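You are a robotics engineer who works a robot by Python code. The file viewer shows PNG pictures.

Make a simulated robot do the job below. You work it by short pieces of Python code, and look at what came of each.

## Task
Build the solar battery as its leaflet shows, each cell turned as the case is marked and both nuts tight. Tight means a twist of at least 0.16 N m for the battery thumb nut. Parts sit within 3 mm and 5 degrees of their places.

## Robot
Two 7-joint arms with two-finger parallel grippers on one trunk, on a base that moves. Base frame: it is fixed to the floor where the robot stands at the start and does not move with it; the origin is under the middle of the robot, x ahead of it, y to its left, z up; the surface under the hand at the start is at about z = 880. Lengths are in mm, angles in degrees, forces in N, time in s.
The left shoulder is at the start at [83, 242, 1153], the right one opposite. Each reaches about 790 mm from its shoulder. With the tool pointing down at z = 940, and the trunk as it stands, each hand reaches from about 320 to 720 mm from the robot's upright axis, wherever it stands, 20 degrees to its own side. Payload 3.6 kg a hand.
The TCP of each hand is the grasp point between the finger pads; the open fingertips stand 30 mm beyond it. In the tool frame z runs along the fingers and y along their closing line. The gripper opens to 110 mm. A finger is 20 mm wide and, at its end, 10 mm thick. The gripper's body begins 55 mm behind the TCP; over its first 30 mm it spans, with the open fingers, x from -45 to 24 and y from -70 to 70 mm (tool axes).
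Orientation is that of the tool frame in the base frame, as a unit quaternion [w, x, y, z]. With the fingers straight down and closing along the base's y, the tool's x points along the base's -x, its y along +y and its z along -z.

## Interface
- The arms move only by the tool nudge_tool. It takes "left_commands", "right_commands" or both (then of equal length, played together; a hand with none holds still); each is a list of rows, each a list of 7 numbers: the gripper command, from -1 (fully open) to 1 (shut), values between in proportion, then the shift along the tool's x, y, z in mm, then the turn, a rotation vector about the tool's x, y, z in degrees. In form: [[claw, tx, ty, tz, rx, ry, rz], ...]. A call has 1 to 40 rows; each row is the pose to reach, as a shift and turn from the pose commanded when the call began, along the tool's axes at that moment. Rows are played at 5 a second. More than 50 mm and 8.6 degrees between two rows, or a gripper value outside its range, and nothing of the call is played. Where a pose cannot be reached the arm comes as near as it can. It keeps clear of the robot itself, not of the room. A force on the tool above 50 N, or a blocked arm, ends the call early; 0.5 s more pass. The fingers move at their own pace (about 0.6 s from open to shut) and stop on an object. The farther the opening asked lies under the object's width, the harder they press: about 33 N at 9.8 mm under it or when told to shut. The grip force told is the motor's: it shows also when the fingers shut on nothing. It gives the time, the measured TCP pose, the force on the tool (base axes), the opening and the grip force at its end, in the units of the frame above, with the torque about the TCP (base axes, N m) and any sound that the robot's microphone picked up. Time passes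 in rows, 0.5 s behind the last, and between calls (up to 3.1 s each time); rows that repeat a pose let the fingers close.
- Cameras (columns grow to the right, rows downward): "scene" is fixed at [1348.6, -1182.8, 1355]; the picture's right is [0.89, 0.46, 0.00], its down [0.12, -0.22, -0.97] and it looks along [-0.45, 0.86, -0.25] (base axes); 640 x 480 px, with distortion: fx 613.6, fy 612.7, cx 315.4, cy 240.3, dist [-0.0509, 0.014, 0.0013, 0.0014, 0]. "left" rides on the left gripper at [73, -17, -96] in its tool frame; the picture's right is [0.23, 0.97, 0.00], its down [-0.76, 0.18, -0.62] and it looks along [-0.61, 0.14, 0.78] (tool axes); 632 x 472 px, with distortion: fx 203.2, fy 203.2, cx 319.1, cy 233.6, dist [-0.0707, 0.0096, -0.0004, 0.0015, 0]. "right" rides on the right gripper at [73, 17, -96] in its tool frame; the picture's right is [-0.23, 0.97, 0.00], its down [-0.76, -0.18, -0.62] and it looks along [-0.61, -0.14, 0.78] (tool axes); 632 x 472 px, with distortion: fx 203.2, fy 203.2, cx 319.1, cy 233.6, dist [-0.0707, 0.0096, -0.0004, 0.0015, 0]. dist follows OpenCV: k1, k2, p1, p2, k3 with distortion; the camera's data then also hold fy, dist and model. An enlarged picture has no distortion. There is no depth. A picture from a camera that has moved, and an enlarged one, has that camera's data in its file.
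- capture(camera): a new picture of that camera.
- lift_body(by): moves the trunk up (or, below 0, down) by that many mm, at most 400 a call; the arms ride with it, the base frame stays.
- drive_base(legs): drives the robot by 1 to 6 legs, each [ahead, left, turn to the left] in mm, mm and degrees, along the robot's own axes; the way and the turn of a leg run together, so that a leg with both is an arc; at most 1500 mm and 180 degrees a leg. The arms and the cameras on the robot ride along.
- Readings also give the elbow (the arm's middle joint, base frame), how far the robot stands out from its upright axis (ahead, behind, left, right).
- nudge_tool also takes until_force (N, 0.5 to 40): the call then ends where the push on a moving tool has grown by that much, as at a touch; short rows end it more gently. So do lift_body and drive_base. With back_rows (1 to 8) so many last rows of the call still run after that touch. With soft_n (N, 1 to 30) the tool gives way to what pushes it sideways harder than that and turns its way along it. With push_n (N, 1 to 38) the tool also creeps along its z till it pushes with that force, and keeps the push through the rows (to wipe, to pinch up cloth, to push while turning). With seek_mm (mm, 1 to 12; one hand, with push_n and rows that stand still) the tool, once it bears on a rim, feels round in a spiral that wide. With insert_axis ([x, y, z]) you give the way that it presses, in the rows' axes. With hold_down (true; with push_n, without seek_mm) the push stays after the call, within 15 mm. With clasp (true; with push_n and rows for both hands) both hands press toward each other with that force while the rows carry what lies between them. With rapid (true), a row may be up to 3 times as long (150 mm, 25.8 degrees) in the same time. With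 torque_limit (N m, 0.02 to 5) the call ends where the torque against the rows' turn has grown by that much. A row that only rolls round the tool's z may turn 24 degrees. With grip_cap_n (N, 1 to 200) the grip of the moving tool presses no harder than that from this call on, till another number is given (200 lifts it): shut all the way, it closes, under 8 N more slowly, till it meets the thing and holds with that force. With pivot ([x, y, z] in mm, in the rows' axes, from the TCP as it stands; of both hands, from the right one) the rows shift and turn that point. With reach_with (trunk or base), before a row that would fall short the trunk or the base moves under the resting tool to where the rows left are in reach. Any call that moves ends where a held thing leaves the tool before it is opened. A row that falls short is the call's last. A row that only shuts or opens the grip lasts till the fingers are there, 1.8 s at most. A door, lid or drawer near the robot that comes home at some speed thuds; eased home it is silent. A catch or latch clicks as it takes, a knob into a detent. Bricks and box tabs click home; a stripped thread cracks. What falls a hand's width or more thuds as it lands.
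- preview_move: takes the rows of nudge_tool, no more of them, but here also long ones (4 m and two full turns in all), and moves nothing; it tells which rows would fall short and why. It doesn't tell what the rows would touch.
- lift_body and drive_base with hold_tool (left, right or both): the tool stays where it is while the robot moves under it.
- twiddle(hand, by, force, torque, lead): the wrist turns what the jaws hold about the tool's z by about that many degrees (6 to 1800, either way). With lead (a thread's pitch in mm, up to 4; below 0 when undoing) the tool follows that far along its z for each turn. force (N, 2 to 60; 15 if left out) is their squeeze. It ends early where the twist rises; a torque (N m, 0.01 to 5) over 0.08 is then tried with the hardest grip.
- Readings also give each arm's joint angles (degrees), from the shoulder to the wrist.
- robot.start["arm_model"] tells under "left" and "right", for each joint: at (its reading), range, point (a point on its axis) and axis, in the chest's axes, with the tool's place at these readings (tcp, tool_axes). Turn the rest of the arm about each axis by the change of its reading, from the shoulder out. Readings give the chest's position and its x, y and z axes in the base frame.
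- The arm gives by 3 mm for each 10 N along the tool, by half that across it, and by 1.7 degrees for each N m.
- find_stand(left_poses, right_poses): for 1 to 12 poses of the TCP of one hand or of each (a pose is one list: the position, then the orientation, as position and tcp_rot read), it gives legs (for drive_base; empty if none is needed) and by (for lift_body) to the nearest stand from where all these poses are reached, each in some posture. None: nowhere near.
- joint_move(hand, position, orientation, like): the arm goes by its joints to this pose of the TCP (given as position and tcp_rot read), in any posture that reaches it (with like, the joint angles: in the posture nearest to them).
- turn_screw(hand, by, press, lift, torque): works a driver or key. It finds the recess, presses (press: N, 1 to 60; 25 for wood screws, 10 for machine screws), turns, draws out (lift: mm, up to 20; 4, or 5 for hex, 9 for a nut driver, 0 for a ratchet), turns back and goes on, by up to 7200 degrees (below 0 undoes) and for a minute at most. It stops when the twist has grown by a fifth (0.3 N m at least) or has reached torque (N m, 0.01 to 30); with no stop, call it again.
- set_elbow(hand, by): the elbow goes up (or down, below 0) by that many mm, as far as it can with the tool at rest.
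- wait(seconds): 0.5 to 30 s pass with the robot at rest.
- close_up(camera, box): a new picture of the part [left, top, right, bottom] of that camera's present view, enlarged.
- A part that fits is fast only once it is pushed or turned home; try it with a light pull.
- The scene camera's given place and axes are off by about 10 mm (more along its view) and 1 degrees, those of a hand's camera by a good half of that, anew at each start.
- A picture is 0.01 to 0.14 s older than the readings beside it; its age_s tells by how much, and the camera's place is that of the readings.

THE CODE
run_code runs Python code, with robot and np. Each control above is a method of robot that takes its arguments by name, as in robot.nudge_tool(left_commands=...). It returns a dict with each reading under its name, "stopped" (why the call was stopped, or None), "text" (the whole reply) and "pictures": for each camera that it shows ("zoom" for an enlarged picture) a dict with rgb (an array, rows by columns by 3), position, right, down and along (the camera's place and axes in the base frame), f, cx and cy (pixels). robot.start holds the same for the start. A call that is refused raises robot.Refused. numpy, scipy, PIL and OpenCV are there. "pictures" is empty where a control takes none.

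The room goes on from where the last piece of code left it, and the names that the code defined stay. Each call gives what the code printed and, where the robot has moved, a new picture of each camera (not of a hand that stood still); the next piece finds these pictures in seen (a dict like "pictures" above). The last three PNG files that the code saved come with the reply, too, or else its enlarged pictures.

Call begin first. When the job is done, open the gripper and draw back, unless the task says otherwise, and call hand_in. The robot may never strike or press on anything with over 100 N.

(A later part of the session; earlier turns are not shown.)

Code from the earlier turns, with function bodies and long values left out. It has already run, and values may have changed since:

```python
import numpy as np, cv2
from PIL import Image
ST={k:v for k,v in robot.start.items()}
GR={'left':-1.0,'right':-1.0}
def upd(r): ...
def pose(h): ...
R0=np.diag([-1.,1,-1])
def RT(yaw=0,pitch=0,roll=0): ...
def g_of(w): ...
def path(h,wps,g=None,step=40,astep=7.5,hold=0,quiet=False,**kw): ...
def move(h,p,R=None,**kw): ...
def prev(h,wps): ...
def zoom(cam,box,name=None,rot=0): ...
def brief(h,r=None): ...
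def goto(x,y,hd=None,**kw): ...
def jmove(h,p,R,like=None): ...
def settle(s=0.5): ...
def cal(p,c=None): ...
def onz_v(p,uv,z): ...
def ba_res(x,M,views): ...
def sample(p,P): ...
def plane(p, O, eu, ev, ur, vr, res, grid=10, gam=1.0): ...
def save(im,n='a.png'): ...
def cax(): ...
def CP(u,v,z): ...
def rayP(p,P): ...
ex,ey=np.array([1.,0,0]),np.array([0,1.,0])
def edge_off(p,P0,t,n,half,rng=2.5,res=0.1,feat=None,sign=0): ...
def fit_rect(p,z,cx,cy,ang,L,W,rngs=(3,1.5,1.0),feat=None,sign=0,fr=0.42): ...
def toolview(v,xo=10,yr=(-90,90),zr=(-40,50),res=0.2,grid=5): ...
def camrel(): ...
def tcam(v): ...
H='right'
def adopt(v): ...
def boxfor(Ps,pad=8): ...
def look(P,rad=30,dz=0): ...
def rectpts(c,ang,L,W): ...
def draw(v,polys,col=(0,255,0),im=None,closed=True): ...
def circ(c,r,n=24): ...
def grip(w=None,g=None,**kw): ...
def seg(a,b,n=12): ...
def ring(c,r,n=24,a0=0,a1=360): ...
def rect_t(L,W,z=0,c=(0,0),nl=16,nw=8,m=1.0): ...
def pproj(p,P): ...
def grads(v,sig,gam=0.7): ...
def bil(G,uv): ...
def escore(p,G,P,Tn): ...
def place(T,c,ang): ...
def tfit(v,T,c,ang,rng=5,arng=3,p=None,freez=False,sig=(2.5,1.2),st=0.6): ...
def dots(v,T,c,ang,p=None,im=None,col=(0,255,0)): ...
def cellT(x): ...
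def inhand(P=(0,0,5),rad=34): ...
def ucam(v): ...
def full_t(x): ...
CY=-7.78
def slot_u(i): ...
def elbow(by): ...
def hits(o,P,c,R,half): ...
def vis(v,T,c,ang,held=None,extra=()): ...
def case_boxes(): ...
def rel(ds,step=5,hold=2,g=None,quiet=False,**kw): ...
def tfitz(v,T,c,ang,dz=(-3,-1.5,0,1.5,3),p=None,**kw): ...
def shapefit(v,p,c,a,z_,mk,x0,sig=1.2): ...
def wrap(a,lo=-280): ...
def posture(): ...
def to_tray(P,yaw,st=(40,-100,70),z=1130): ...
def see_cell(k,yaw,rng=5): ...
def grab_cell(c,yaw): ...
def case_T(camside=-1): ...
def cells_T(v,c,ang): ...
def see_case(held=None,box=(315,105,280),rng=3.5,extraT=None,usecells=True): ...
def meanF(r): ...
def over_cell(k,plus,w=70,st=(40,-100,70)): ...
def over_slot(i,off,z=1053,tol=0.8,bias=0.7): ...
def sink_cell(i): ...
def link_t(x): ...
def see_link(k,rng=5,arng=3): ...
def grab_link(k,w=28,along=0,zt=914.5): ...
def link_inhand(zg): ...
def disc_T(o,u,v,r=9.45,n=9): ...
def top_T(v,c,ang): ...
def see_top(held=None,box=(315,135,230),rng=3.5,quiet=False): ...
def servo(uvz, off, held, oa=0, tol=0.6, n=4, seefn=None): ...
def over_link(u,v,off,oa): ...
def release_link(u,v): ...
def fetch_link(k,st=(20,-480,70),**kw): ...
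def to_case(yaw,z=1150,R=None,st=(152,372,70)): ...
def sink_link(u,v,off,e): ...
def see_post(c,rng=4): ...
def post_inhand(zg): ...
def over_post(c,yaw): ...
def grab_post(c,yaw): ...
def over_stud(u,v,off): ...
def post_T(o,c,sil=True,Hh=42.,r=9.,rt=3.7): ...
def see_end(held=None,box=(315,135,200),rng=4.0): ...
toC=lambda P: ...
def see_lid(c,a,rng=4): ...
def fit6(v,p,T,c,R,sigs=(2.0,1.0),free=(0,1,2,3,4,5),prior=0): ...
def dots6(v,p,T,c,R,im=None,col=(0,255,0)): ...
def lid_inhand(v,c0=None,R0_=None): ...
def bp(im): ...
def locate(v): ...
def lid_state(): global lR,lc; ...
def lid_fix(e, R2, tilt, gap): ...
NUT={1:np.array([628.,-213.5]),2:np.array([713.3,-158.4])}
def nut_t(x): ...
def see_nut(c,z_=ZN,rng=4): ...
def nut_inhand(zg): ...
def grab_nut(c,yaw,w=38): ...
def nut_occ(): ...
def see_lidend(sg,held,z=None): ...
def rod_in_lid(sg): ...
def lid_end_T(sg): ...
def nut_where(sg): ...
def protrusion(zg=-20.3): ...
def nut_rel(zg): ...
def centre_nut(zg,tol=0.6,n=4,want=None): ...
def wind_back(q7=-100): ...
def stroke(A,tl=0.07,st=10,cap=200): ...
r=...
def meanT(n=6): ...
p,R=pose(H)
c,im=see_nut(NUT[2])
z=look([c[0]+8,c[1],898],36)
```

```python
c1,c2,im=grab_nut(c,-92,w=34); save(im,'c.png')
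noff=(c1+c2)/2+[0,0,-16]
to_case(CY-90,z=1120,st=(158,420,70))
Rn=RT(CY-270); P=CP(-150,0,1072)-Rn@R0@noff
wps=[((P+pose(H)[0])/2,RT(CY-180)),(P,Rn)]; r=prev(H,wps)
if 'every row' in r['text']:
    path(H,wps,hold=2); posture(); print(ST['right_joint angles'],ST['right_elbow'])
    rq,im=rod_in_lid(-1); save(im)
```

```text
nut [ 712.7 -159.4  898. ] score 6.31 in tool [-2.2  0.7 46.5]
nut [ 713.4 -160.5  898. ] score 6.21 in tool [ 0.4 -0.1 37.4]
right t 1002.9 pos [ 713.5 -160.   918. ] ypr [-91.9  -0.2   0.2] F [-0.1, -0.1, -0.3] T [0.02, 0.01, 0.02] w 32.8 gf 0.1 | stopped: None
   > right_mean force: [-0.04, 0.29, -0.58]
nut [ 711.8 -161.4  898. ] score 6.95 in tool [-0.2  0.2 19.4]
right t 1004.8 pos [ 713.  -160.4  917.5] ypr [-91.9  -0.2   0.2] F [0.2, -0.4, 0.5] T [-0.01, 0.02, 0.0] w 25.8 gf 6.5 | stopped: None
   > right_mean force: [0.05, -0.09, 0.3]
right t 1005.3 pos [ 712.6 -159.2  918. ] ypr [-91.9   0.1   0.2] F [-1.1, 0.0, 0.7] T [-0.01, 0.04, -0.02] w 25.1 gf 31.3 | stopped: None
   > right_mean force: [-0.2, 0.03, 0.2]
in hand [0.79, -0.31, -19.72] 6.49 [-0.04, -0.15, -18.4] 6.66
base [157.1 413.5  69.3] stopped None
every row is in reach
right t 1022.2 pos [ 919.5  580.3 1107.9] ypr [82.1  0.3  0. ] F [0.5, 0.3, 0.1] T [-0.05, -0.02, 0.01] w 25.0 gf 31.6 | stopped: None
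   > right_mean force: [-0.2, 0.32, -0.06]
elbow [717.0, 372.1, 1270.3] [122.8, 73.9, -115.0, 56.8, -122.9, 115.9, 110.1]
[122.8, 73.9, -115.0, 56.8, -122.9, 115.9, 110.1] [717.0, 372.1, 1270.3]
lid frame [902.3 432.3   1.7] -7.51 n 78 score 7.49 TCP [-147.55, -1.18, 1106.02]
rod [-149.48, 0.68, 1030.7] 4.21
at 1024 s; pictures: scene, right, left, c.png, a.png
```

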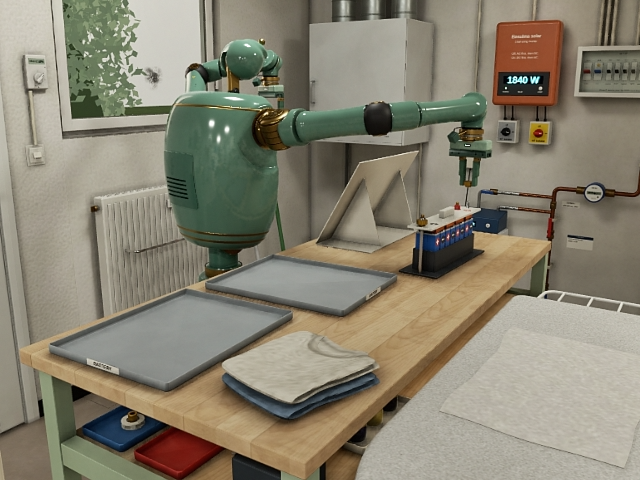

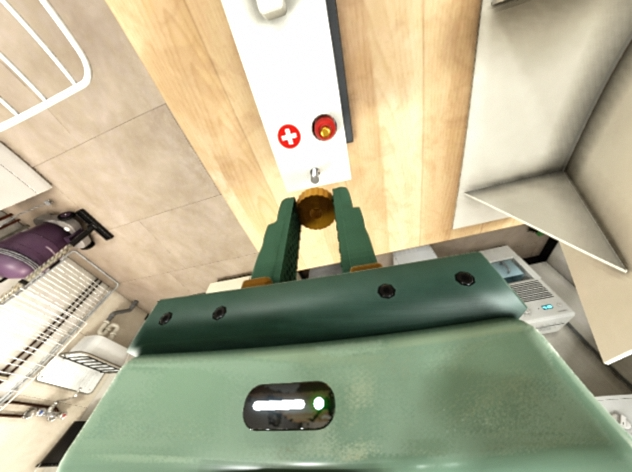

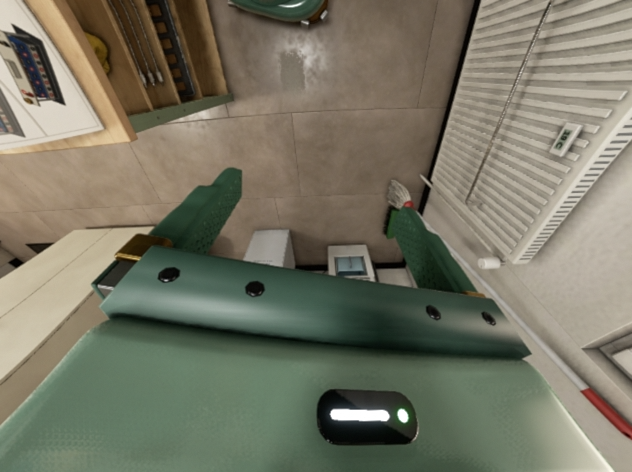

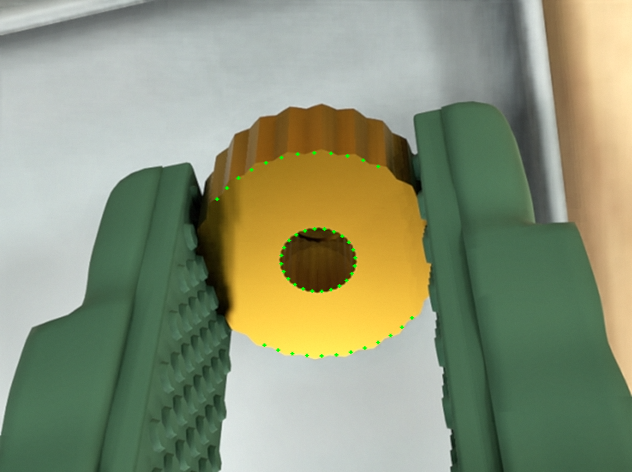

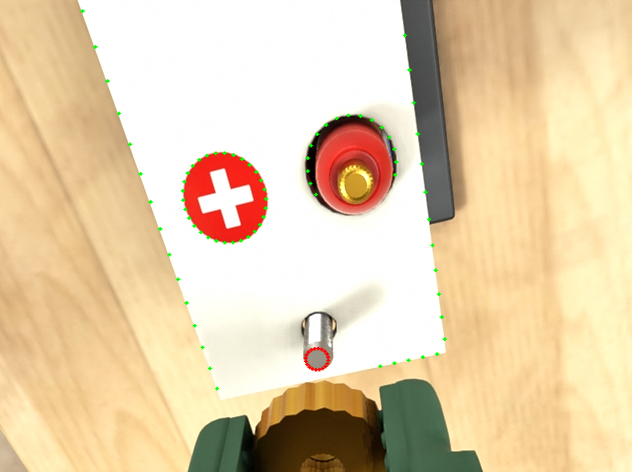

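```python
rq=np.array([-149.6,0.45,1030.7])
r=move(H,CP(-150,0,1042)-Rn@R0@noff,Rn,step=8,hold=2,until_force=4)
e,im0,c,a=servo(np.array([rq[0],rq[1],1034.]),noff,nut_occ(),180,tol=0.45,n=6,seefn=lambda h:see_lidend(-1,h))
r=rel([0,0,-24],step=1,hold=2,until_force=3)
q,im=nut_where(-1); h,im2=protrusion(noff[2]+16); save(np.hstack([im0,im2])); zoom('scene',[420,165,527,245],'b.png');
```

```text
right t 1025.6 pos [ 919.5  583.2 1077.1] ypr [82.   0.1  0.1] F [-0.1, 0.1, -0.2] T [0.03, -0.01, 0.0] w 25.0 gf 30.9 | stopped: None
   > right_mean force: [0.3, -0.27, -0.64]
lid frame [903.1 432.2   1.4] -7.38 n 70 score 7.38 TCP [-150.84, -1.4, 1075.44]
lid frame [902.2 432.9   1.3] -7.45 n 69 score 7.31 TCP [-149.1, 0.11, 1068.92]
error [0.11, -0.18, -0.14] 0.2
right t 1031.1 pos [ 922.2  582.7 1050.4] ypr [82.6  0.2  0. ] F [0.4, 3.8, -1.2] T [0.09, -0.05, 0.01] w 25.0 gf 31.4 | stopped: stopped in row 22 (right hand): the force on the tool changed by as much as was asked; the commanded pose now lies on the row's line, as far along as the tool got
   > stopped in row 22 (right hand): the force on the tool changed by as much as was asked; the commanded pose now lies on the row's line, as far along as the tool got
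lid frame [902.9 433.3   2. ] -7.37 n 67 score 7.1 TCP [-150.2, 0.47, 1048.87]
nut bottom at [-150.67, 0.68, 1013.81]
nut top centre [0.48, -0.21, -19.06] rod tip above it -1.1 score 5.95
at 1031 s; pictures: scene, right, a.png, b.png
```

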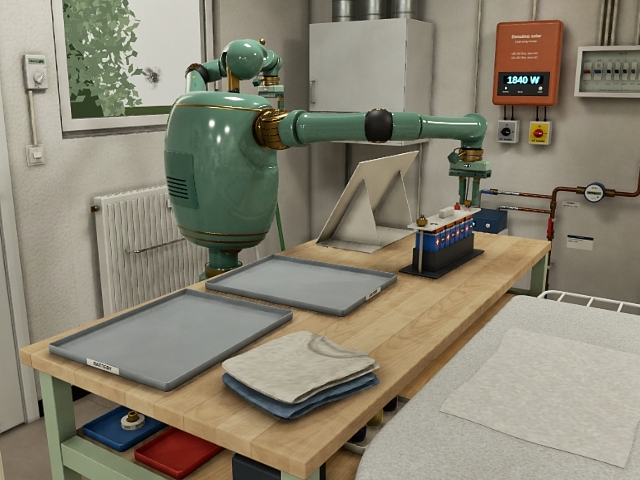

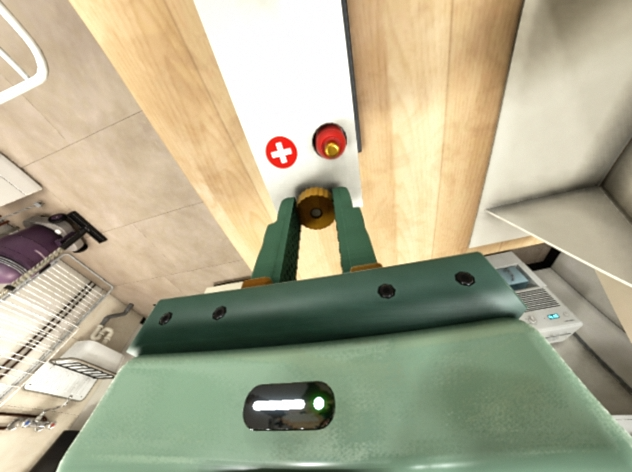

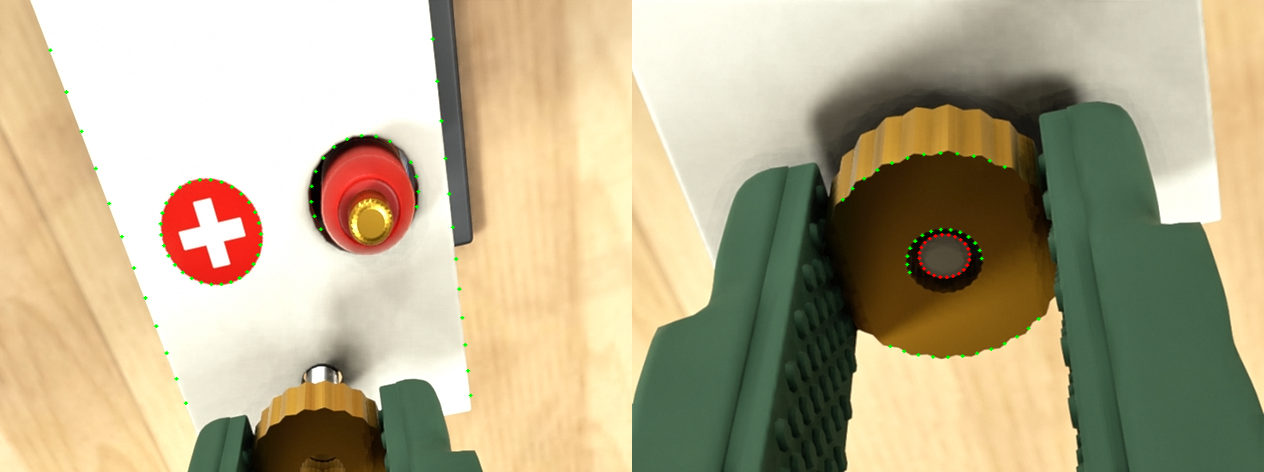

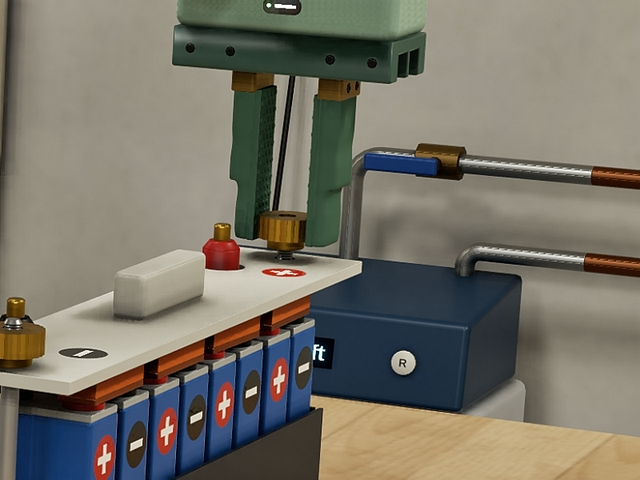

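```python
wind_back(-110); c,im=centre_nut(-19.5,want=-21.5)
grip(g=1,grip_cap_n=200)
rows=[[1,0,0,0,0,0,float(a)] for a in np.arange(10,251,10)]; rows+=[rows[-1]]*2
r=upd(robot.nudge_tool(right_commands=rows,push_n=3,torque_limit=0.1)); brief(H,r); print(ST['right_joint angles'],ST['right_elbow'])
h,im=protrusion(c[2]); save(im)
```

```text
right t 1031.9 pos [ 921.5  582.6 1050.1] ypr [82.7 -0.1 -0.2] F [0.0, 0.7, -1.3] T [0.01, -0.03, -0.01] w 32.9 gf 0.1 | stopped: None
   > right_mean force: [-0.13, 0.8, -0.49]
right t 1035.8 pos [ 922.8  583.  1051. ] ypr [-51.8   0.2  -0.2] F [0.5, 0.2, 0.1] T [-0.03, 0.04, -0.02] w 32.9 gf 0.1 | stopped: None
   > right_mean force: [0.28, 0.1, -0.21]
nut in tool [1.0, -0.53, -19.7] 6.84
nut in tool [-0.23, 0.64, -20.42] 6.95
nut in tool [-0.22, 0.24, -21.86] 7.07
right t 1037.8 pos [ 921.9  581.9 1053.9] ypr [-52.    0.3  -0.3] F [0.8, -0.9, 0.1] T [-0.01, -0.03, -0.03] w 25.1 gf 32.2 | stopped: None
   > right_mean force: [0.33, 0.02, -0.55]
right t 1043.5 pos [ 921.5  583.3 1053.2] ypr [58.1  0.1 -0.1] F [-0.5, 4.3, 4.6] T [0.01, -0.02, 0.03] w 25.1 gf 33.4 | stopped: None
   > right_mean force: [-0.17, 4.13, 2.19]
[98.9, 75.1, -93.1, 56.8, -124.5, 109.5, 137.8] [718.8, 377.5, 1244.0]
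nut top centre [-0.31, -0.19, -21.86] rod tip above it -0.1 score 9.28
at 1043 s; pictures: scene, right, a.png
```

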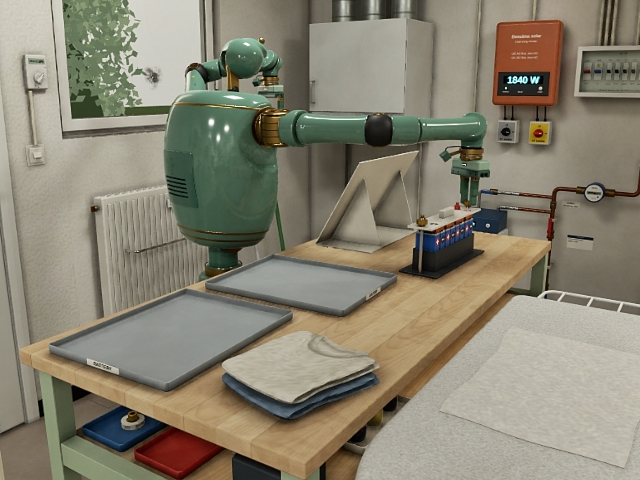

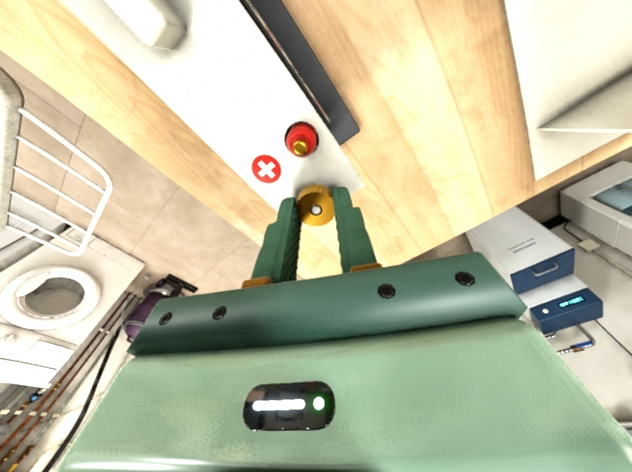

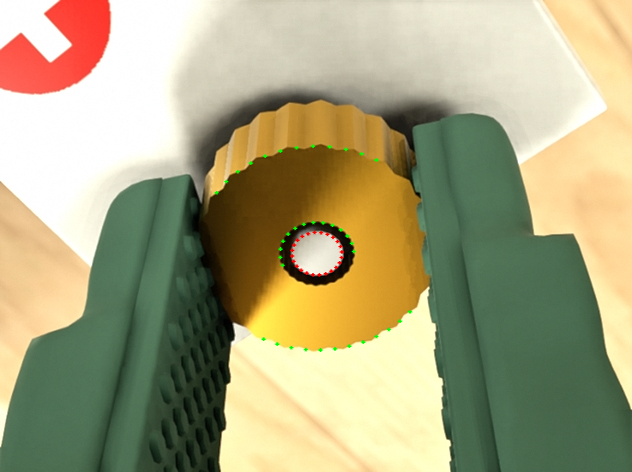

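```python
import io,contextlib
for k in range(4):
    with contextlib.redirect_stdout(io.StringIO()):
        wind_back(-110); c,im=centre_nut(-22,want=-22)
    r=stroke(235); h,im=protrusion(c[2])
    if r['stopped'] or h>3.0: break
save(im); zoom('scene',[400,170,507,250],'b.png');
```

```text
right t 1051.0 pos [ 921.5  582.9 1052.2] ypr [-54.3   0.3  -0.1] F [1.5, -0.8, 1.0] T [-0.02, 0.02, -0.01] w 26.8 gf 33.0 | stopped: None
   > right_mean force: [0.34, -0.25, 0.21]
right t 1056.3 pos [ 920.9  584.1 1051.3] ypr [70.7 -0.   0. ] F [-1.3, 4.2, 0.2] T [0.21, 0.14, -0.02] w 26.8 gf 32.2 | stopped: None
   > right_mean force: [-1.13, 4.68, 0.61]
  turned 233.5 [100.5, 75.3, -94.9, 57.1, -124.0, 109.6, 125.1]
nut top centre [0.09, -0.25, -22.08] rod tip above it 0.8 score 7.04
right t 1062.7 pos [ 921.6  582.  1052.4] ypr [-53.6   0.3   0.2] F [-1.6, -0.6, 0.1] T [0.0, 0.06, 0.0] w 26.3 gf 32.7 | stopped: None
   > right_mean force: [-0.97, -0.48, -0.11]
right t 1067.9 pos [ 921.9  582.6 1051.2] ypr [71.  -0.1  0.1] F [-0.2, 4.6, -0.3] T [0.21, 0.11, 0.03] w 25.1 gf 33.2 | stopped: None
   > right_mean force: [-0.85, 4.46, -0.18]
  turned 233.1 [95.2, 75.4, -88.0, 57.2, -126.7, 110.8, 124.3]
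nut top centre [1.18, -0.18, -21.92] rod tip above it 1.5 score 6.88
right t 1073.4 pos [ 921.8  581.  1051. ] ypr [-54.5   0.1  -0.2] F [0.8, 2.7, 1.0] T [0.01, 0.01, -0.01] w 26.2 gf 33.2 | stopped: None
   > right_mean force: [0.7, 1.13, 0.52]
right t 1078.7 pos [ 921.5  582.7 1050.3] ypr [70.3  0.3  0.1] F [-1.2, 7.2, 0.2] T [0.09, 0.02, 0.01] w 25.3 gf 33.2 | stopped: None
   > right_mean force: [-0.6, 6.6, 0.78]
  turned 233.6 [97.6, 75.8, -89.9, 57.6, -126.4, 111.0, 125.1]
nut top centre [0.13, -0.28, -22.95] rod tip above it 2.4 score 5.92
right t 1084.7 pos [ 921.6  582.3 1051.3] ypr [-53.9   0.2  -0.2] F [1.7, 1.8, 1.0] T [0.01, 0.0, 0.02] w 26.2 gf 33.2 | stopped: None
   > right_mean force: [0.95, 1.39, 1.23]
right t 1089.9 pos [ 922.6  585.6 1049.9] ypr [70.9  0.1  0.1] F [0.9, 9.1, -0.4] T [0.35, -0.01, 0.02] w 25.3 gf 33.0 | stopped: None
   > right_mean force: [1.41, 8.59, 0.22]
  turned 232.9 [90.7, 75.0, -81.3, 56.8, -129.8, 112.3, 123.5]
nut top centre [-1.37, -0.18, -23.1] rod tip above it 3.0 score 5.54
at 1090 s; pictures: scene, right, a.png, b.png
```

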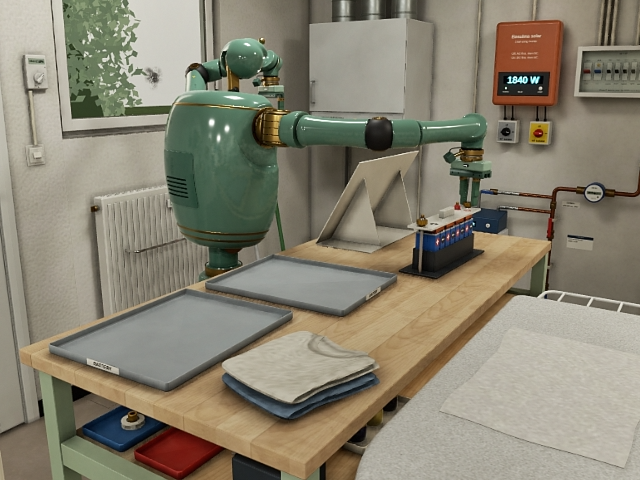

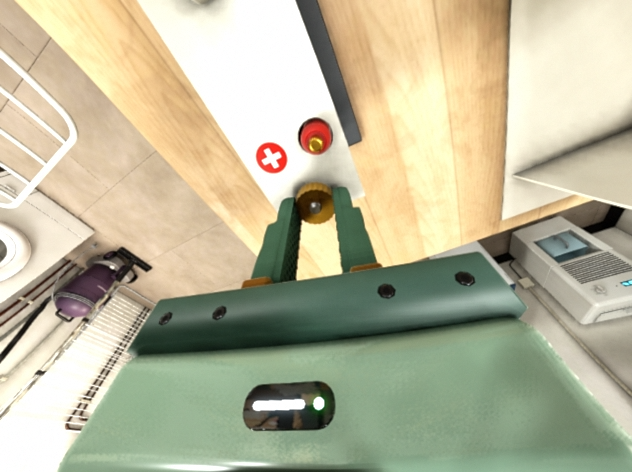

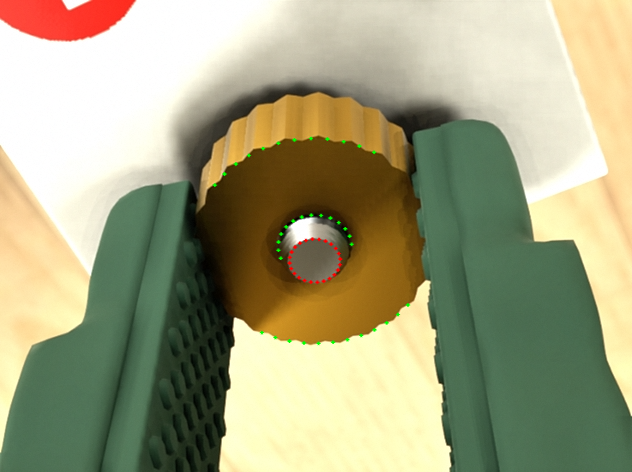

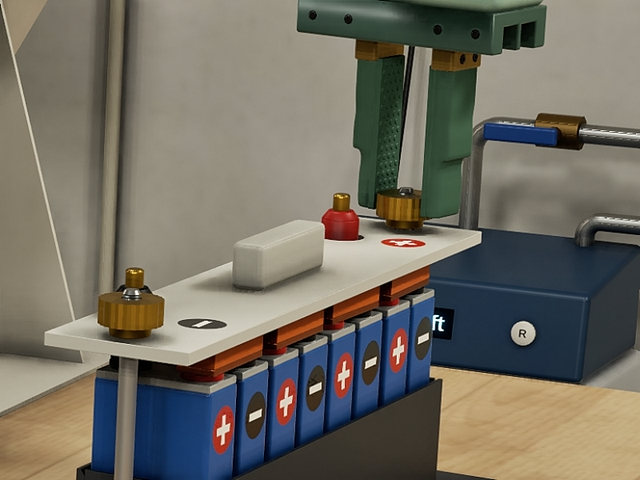

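```python
for k in range(4):
    with contextlib.redirect_stdout(io.StringIO()):
        wind_back(-50); c,im=centre_nut(-22,want=-21.5,tol=0.5)
    r=stroke(110,tl=0.09,st=3); h,im=protrusion(c[2])
    if r['stopped']: break
meanT(4); save(im)
```

```text
right t 1095.6 pos [ 920.6  582.5 1048.7] ypr [-115.1    0.     0.3] F [-0.6, 0.6, 1.0] T [-0.03, 0.02, 0.0] w 25.2 gf 33.3 | stopped: None
   > right_mean force: [-0.49, -0.04, 0.21]
right t 1103.5 pos [ 920.7  583.4 1049.1] ypr [134.8   0.    0.3] F [2.5, 6.2, 0.2] T [0.01, 0.03, 0.04] w 25.2 gf 32.7 | stopped: None
   > right_mean force: [2.89, 5.94, 0.22]
  turned 108.9 [91.3, 75.2, -83.2, 57.3, -128.6, 111.5, 60.2]
nut top centre [0.44, -0.27, -22.0] rod tip above it 3.5 score 5.86
right t 1109.6 pos [ 920.8  582.  1049.4] ypr [-114.9    0.1    0.2] F [1.5, 0.6, 0.9] T [0.0, -0.03, 0.01] w 27.0 gf 33.4 | stopped: None
   > right_mean force: [1.12, 0.12, 0.46]
right t 1117.5 pos [ 920.3  584.6 1049.9] ypr [135.    0.1   0.1] F [0.4, 3.9, -0.1] T [0.04, 0.0, 0.03] w 27.0 gf 32.9 | stopped: None
   > right_mean force: [0.04, 2.67, 0.37]
  turned 109.2 [90.9, 75.3, -82.8, 57.3, -128.4, 111.2, 60.3]
nut top centre [-0.14, -0.6, -22.22] rod tip above it 3.9 score 5.79
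right t 1121.0 pos [ 920.3  581.4 1047.8] ypr [-114.5    0.2    0.1] F [1.3, -0.5, 0.8] T [0.05, -0.06, 0.01] w 25.2 gf 33.3 | stopped: None
   > right_mean force: [0.77, 0.35, 0.06]
right t 1122.2 pos [ 920.2  581.5 1047.8] ypr [-122.1    0.2    0.3] F [-1.6, -1.5, 0.3] T [0.02, 0.04, -0.1] w 25.1 gf 33.2 | stopped: stopped in row 4 (right hand): the torque grew by the amount asked; the commanded pose is now the measured one
   > stopped in row 4 (right hand): the torque grew by the amount asked; the commanded pose is now the measured one
  turned 7.3 [94.7, 75.3, -88.4, 57.2, -126.3, 110.0, -42.0]
nut top centre [0.14, -0.36, -22.55] rod tip above it -2.4 score 5.1
torque [0.035, 0.073, -0.138] force [-1.45, -1.41, -0.08]
at 1124 s; pictures: scene, right, a.png
```

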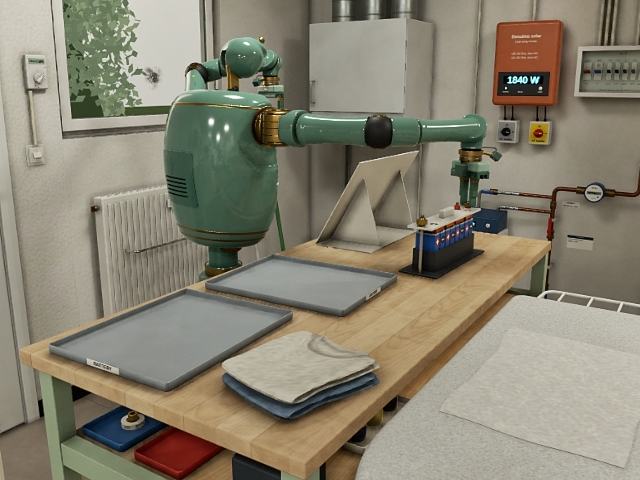

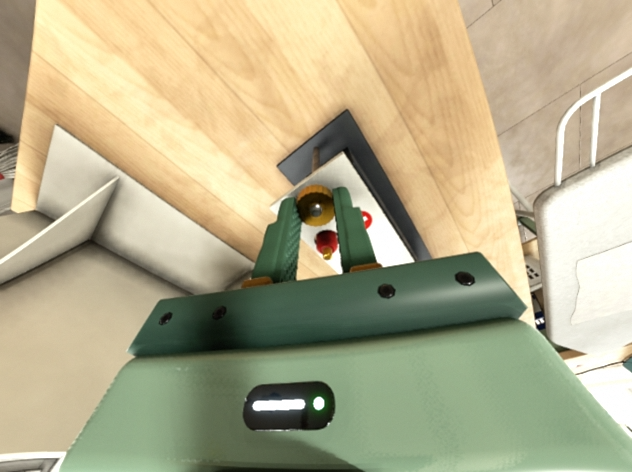

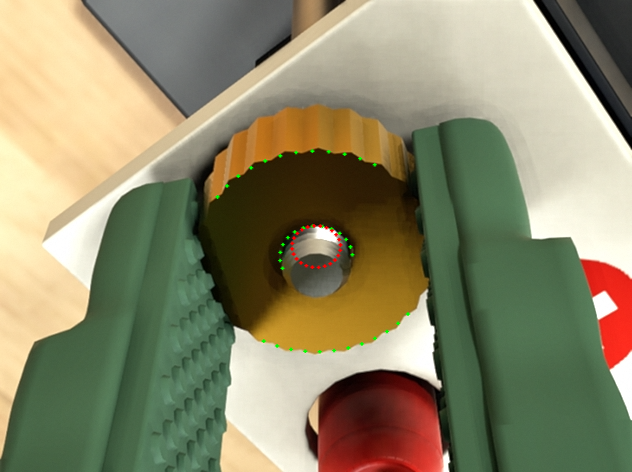

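```python
def tq(n=4):
    Ts=[]
    for i in range(n): r=settle(); Ts.append(r['right_ft_torque'][2])
    return float(np.mean(Ts)),r['right_mean force']
def creep(goal=0.25,d=1.0,nmax=25):
    tot=0
    for k in range(nmax):
        r=upd(robot.nudge_tool(right_commands=[[1,0,0,0,0,0,d]]*2)); tot+=d; t,F=tq(3)
        snd=[l for l in r['text'].split('\n') if 'sound' in l or 'heard' in l]
        print(tot,'q7',ST['right_joint angles'][6],'Tz',round(t,3),'F',F,'w',ST['right_gripper_width'],snd)
        if abs(t)>=goal and k>0 or snd: break
    return t
t=creep(0.24,1.0,8)
```

```text
1.0 q7 -41.7 Tz 0.097 F [-1.57, -1.77, 0.21] w 25.1 []
2.0 q7 -40.9 Tz 0.097 F [-1.67, -1.6, -0.1] w 25.1 []
3.0 q7 -39.3 Tz 0.143 F [2.11, 0.28, 0.0] w 25.1 []
4.0 q7 -38.6 Tz 0.17 F [2.0, 0.3, -0.15] w 25.1 []
5.0 q7 -37.3 Tz 0.163 F [1.84, 0.33, -0.13] w 25.1 []
6.0 q7 -36.6 Tz 0.17 F [1.75, 0.02, -0.7] w 25.1 []
7.0 q7 -35.4 Tz 0.18 F [2.47, 0.32, 0.07] w 25.1 []
8.0 q7 -34.8 Tz 0.197 F [2.27, 1.07, -0.44] w 25.1 []
at 1140 s; pictures: scene, right
```

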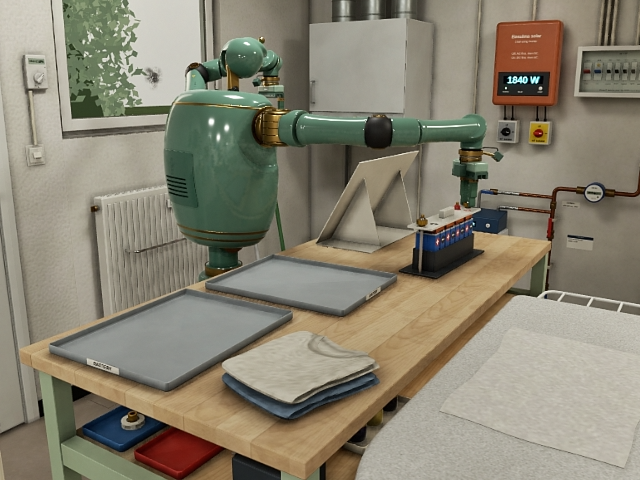

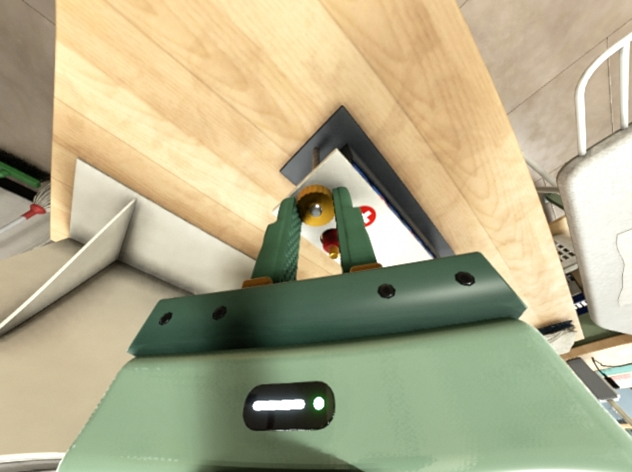

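```python
t=creep(0.255,1.0,12); t,F=tq(8); print('final',t,F)
grip(33); print('free',tq(6))
rel([0,0,50],step=8,hold=1,quiet=True)
```

```text
1.0 q7 -33.6 Tz 0.19 F [2.13, 0.31, -0.26] w 25.1 []
2.0 q7 -32.5 Tz 0.213 F [1.95, 0.46, -0.25] w 25.1 []
3.0 q7 -31.7 Tz 0.237 F [-1.69, -1.64, 0.22] w 25.1 []
4.0 q7 -30.8 Tz 0.183 F [-0.89, -1.68, -0.21] w 25.1 []
5.0 q7 -30.3 Tz 0.25 F [-1.32, -1.86, -0.1] w 25.1 []
6.0 q7 -28.9 Tz 0.25 F [-1.14, -1.47, 0.11] w 25.1 []
7.0 q7 -28.0 Tz 0.273 F [-1.0, -1.56, 0.0] w 25.1 []
final 0.2475 [-1.38, -1.41, 0.34]
right t 1159.2 pos [ 920.5  583.4 1048.4] ypr [-136.9    0.1    0.1] F [-0.2, 0.2, 0.7] T [-0.01, -0.03, -0.02] w 33.2 gf 0.2 | stopped: None
   > right_mean force: [-0.52, -0.48, -0.82]
free (0.0016666666666666663, [0.1, 0.15, -0.02])
at 1164 s; pictures: scene, right
```

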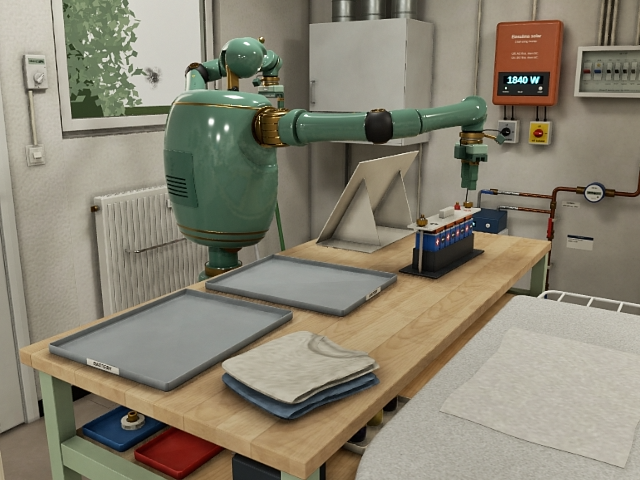

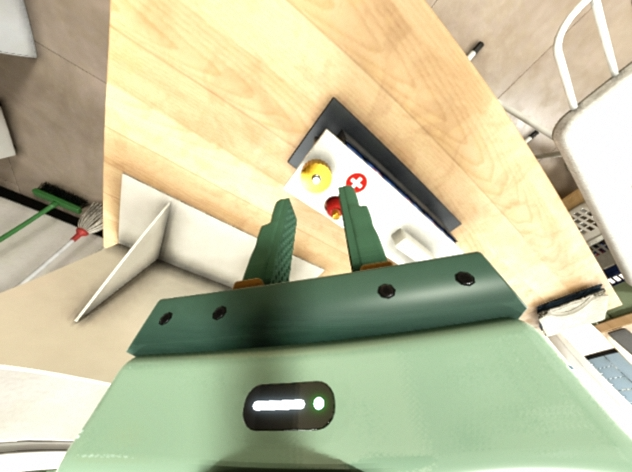

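```python
goto(157,372); 
r=path(H,[(CP(0,0,1110),RT(-115)),(CP(150,0,1095),RT(CY-90))],hold=2); posture(); print(ST['right_joint angles'])
c=CP(150,0,1026.8)
for it in range(4):
    c,im=see_nut(c,1026.8)
    if it and np.linalg.norm((c-pose(H)[0])[:2])<0.8: break
    move(H,[c[0],c[1],1068],RT(CY-90),step=10,hold=2,quiet=True)
r=move(H,[c[0],c[1],1048.5],RT(CY-90),step=3,hold=2,until_force=4); assert not r['stopped']
c,im=centre_nut(-21.7,want=-21.5,tol=0.5); save(im)
grip(g=1,grip_cap_n=200); print(tq(3))
t=creep(0.2,1.0,14)
```

```text
base [154.8 371.1  69.2] stopped None
right t 1167.5 pos [ 879.9  284.6 1095.1] ypr [-97.5  -0.3   0.3] F [0.7, -0.6, -1.0] T [-0.02, 0.04, 0.0] w 33.2 gf 0.1 | stopped: None
   > right_mean force: [-0.26, -0.79, 0.15]
[103.0, 116.2, -84.6, 85.7, -138.7, 126.3, -88.7]
nut [ 878.8  284.3 1026.8] score 6.82 in tool [-0.1 -1.4 68.1]
nut [ 878.6  283.9 1026.8] score 6.66 in tool [ 0.8 -0.9 41.1]
nut [ 877.6  283.9 1026.8] score 6.74 in tool [-0.3  0.2 42.2]
right t 1171.3 pos [ 881.5  285.2 1047.4] ypr [-98.    0.4  -0.1] F [-0.8, 0.3, 0.9] T [-0.02, 0.0, -0.02] w 33.2 gf 0.0 | stopped: None
   > right_mean force: [0.01, -0.15, -0.45]
nut in tool [0.22, -0.63, -21.67] 6.24
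nut in tool [-0.04, -0.06, -21.29] 6.29
right t 1172.6 pos [ 879.8  284.6 1048. ] ypr [-97.8   0.2   0.1] F [2.1, -0.2, 0.4] T [-0.02, -0.07, 0.04] w 26.9 gf 33.2 | stopped: None
   > right_mean force: [1.47, 0.07, 0.18]
(0.02666666666666667, [2.42, 0.03, 0.16])
1.0 q7 -82.5 Tz 0.097 F [3.74, -1.9, 1.49] w 26.9 []
2.0 q7 -81.8 Tz 0.13 F [3.28, -1.84, 1.71] w 26.9 []
3.0 q7 -80.7 Tz 0.157 F [2.34, -0.09, 1.56] w 26.9 []
4.0 q7 -80.0 Tz 0.163 F [2.39, 0.33, 1.59] w 26.9 []
5.0 q7 -78.9 Tz 0.17 F [2.51, 0.45, 1.49] w 26.9 []
6.0 q7 -77.9 Tz 0.16 F [2.68, -0.14, 1.8] w 26.9 []
7.0 q7 -77.1 Tz 0.197 F [2.92, -0.08, 1.6] w 26.9 []
8.0 q7 -76.2 Tz 0.187 F [3.18, 0.16, 1.71] w 26.9 []
9.0 q7 -75.2 Tz 0.2 F [2.57, 0.21, 1.66] w 26.9 []
at 1193 s; pictures: scene, right, left, a.png
```

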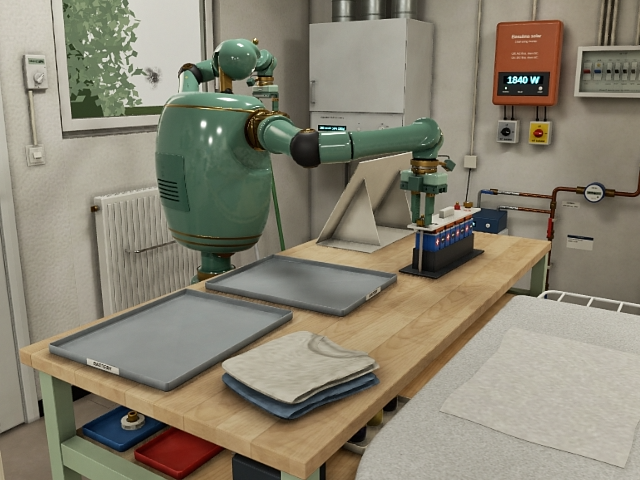

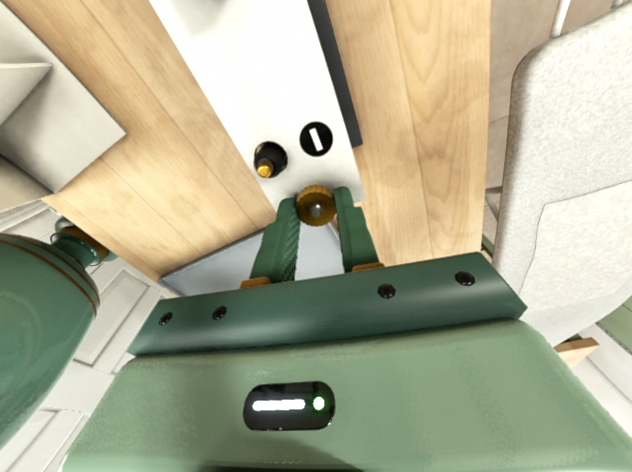

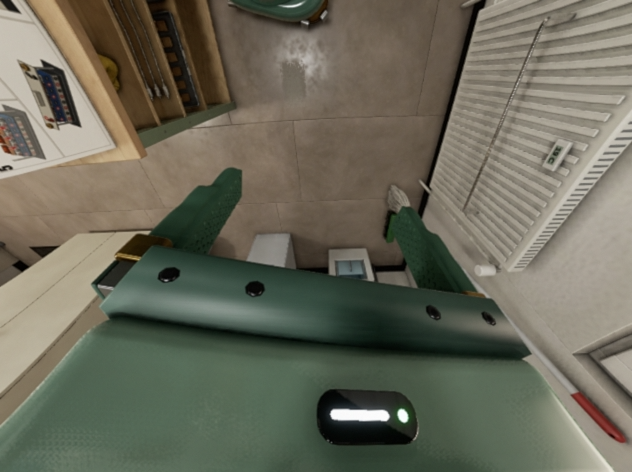

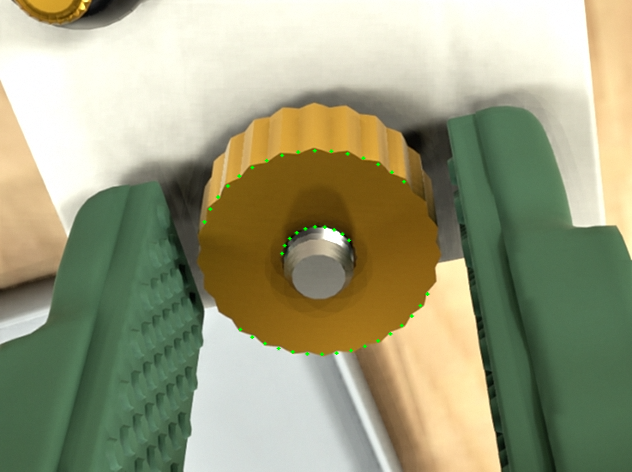

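```python
print(tq(6))
t=creep(0.255,1.0,12); print(t); print(tq(8))
```

```text
(0.12166666666666666, [3.13, -0.33, 1.54])
1.0 q7 -74.3 Tz 0.24 F [-0.34, -1.16, 1.47] w 26.9 []
2.0 q7 -73.2 Tz 0.21 F [1.54, -2.8, 1.68] w 26.9 []
3.0 q7 -72.7 Tz 0.19 F [2.95, -0.25, 1.71] w 26.9 []
4.0 q7 -71.3 Tz 0.233 F [3.0, 0.09, 1.13] w 26.9 []
5.0 q7 -70.3 Tz 0.217 F [2.67, 0.06, 1.52] w 26.9 []
6.0 q7 -69.3 Tz 0.22 F [2.58, 0.12, 1.58] w 26.6 []
7.0 q7 -68.4 Tz 0.15 F [3.04, 0.6, 1.47] w 26.6 []
8.0 q7 -67.3 Tz 0.167 F [2.56, 0.26, 1.78] w 26.6 []
9.0 q7 -66.6 Tz 0.173 F [2.67, -0.56, 1.86] w 26.6 []
10.0 q7 -65.4 Tz 0.17 F [2.23, -0.21, 1.7] w 26.6 []
11.0 q7 -64.6 Tz 0.127 F [2.85, -0.52, 2.07] w 26.5 []
12.0 q7 -63.3 Tz 0.103 F [-0.28, -0.41, 1.23] w 26.5 []
0.10333333333333333
(0.10250000000000001, [-0.26, -0.39, 0.91])
at 1224 s; pictures: scene, right
```

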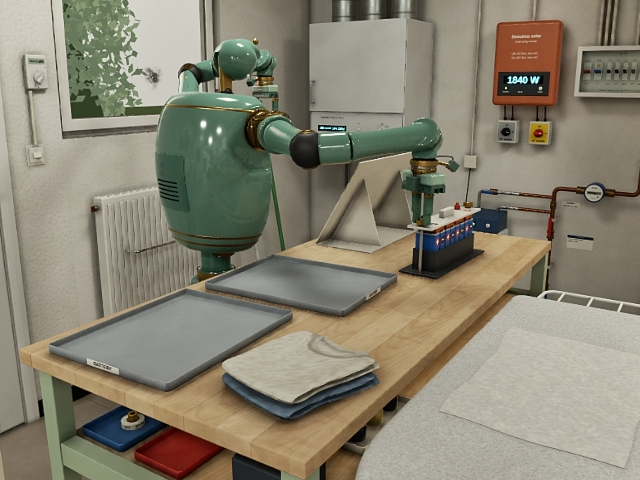

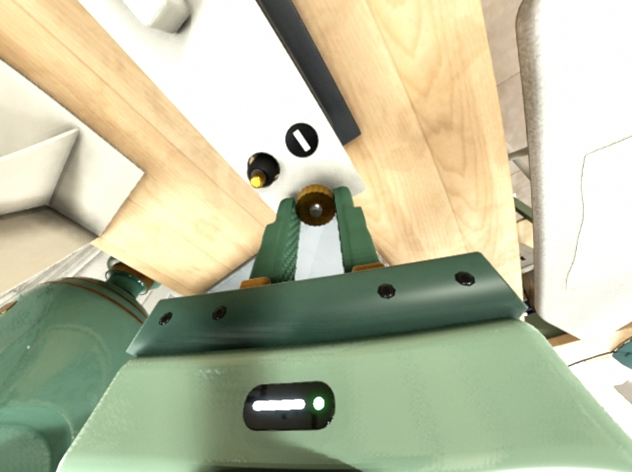

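```python
print(pose(H)); 
zoom('right',[256,160,376,250],'a.png')
zoom('scene',[395,175,502,285],'b.png')
```

```text
(array([ 878.9,  284.3, 1047. ]), array([[ 0.5,  0.9,  0. ],
       [ 0.9, -0.5,  0. ],
       [ 0. ,  0. , -1. ]]))
at 1224 s; pictures: a.png, b.png
```

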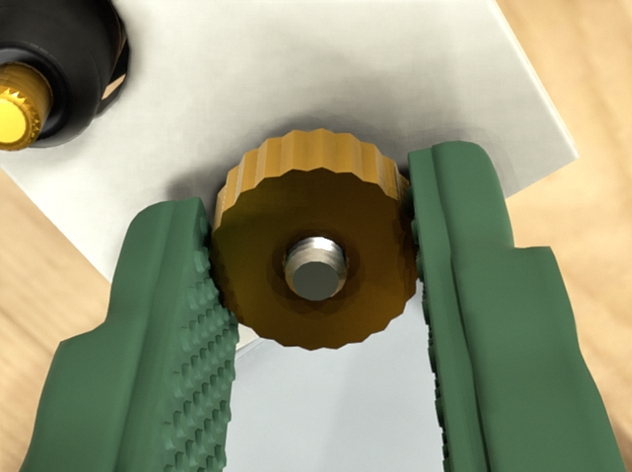

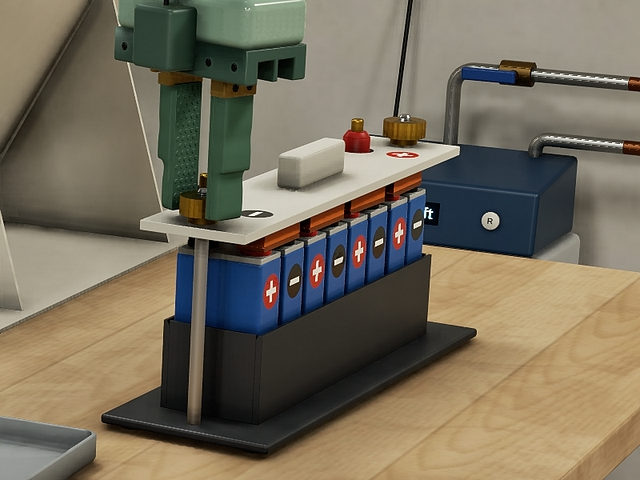

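```python
r=settle(); print(r['text'])
z0=zoom('right',[286,175,346,235])
r=upd(robot.nudge_tool(right_commands=[[1,0,0,0,0,0,2],[1,0,0,0,0,0,4],[1,0,0,0,0,0,4]])); print(r['text'])
z1=zoom('right',[286,175,346,235])
for i in range(4):
    r=settle(); print(r['right_ft_torque'],r['right_mean force'],r['right_gripper_width'],[l for l in r['text'].split('\n') if 'sound' in l or 'heard' in l])
Image.fromarray(np.hstack([z0['rgb'],z1['rgb']])).save('a.png')
```

```text
time_s: 1224.6
left_position: [38.6, 873.3, 1260.7]
left_tcp_rot: [0.002, -0.566, 0.824, -0.001]
left_wrist_force: [-0.1, -0.8, 0.5]
left_mean force: [0.15, 0.16, -0.41]
left_ft_torque: [-0.03, 0.0, 0.0]
left_gripper_width: 110.1
left_finger_force: 0.0
left_joint angles: [149.3, 49.6, -121.5, 99.0, 163.8, -119.4, 82.1]
left_elbow: [-202.7, 720.3, 1402.0]
right_position: [878.9, 284.3, 1047.0]
right_tcp_rot: [0.0, 0.86, 0.51, 0.001]
right_wrist_force: [-0.9, -1.4, 1.0]
right_mean force: [-0.07, -0.65, 1.25]
right_ft_torque: [0.0, -0.01, 0.08]
right_gripper_width: 26.5
right_finger_force: 32.8
right_joint angles: [107.7, 117.5, -93.2, 86.8, -136.2, 119.2, -63.3]
right_elbow: [638.0, 130.5, 1206.9]
trunk travel left (down, up): [-348.0, 415.0]
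robot x, y, heading: [154.8, 371.2, 69.2]
stands out: [482.0, 288.0, 540.0, 763.0]
chest position: [173.0, 403.7, 1235.5]
chest axes: [[0.3494, 0.9307, -0.108], [-0.9362, 0.3514, 0.0], [0.0379, 0.1011, 0.9942]]
time_s: 1225.2
left_position: [38.9, 873.3, 1260.7]
left_tcp_rot: [0.002, -0.566, 0.824, -0.001]
left_wrist_force: [0.9, -0.4, 0.3]
left_ft_torque: [-0.03, 0.01, 0.0]
left_gripper_width: 110.1
left_finger_force: 0.2
left_joint angles: [149.3, 49.6, -121.5, 99.0, 163.8, -119.4, 82.1]
left_elbow: [-202.7, 720.3, 1402.0]
right_position: [878.8, 284.3, 1047.0]
right_tcp_rot: [0.001, 0.877, 0.481, 0.0]
right_wrist_force: [1.4, -0.4, 0.5]
right_ft_torque: [0.02, 0.01, 0.06]
right_gripper_width: 26.4
right_finger_force: 32.5
right_joint angles: [108.0, 117.6, -93.3, 87.0, -136.6, 119.5, -59.5]
right_elbow: [635.9, 127.3, 1206.4]
right joints allow a turn about the tool's z of: [240.0, -120.0]
trunk travel left (down, up): [-348.0, 415.0]
robot x, y, heading: [154.8, 371.2, 69.2]
stands out: [482.0, 288.0, 540.0, 764.0]
chest position: [173.3, 403.7, 1235.5]
chest axes: [[0.3493, 0.9308, -0.108], [-0.9362, 0.3514, 0.0002], [0.0382, 0.1011, 0.9941]]
[-0.03, -0.04, 0.06] [1.81, -0.22, 1.64] 26.4 []
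[0.0, -0.04, 0.06] [2.3, -0.23, 1.3] 26.4 []
[0.02, -0.03, 0.07] [1.68, -0.28, 1.56] 26.4 []
[0.01, -0.05, 0.04] [1.82, 0.14, 1.64] 26.4 []
at 1227 s; pictures: scene, right, a.png
```

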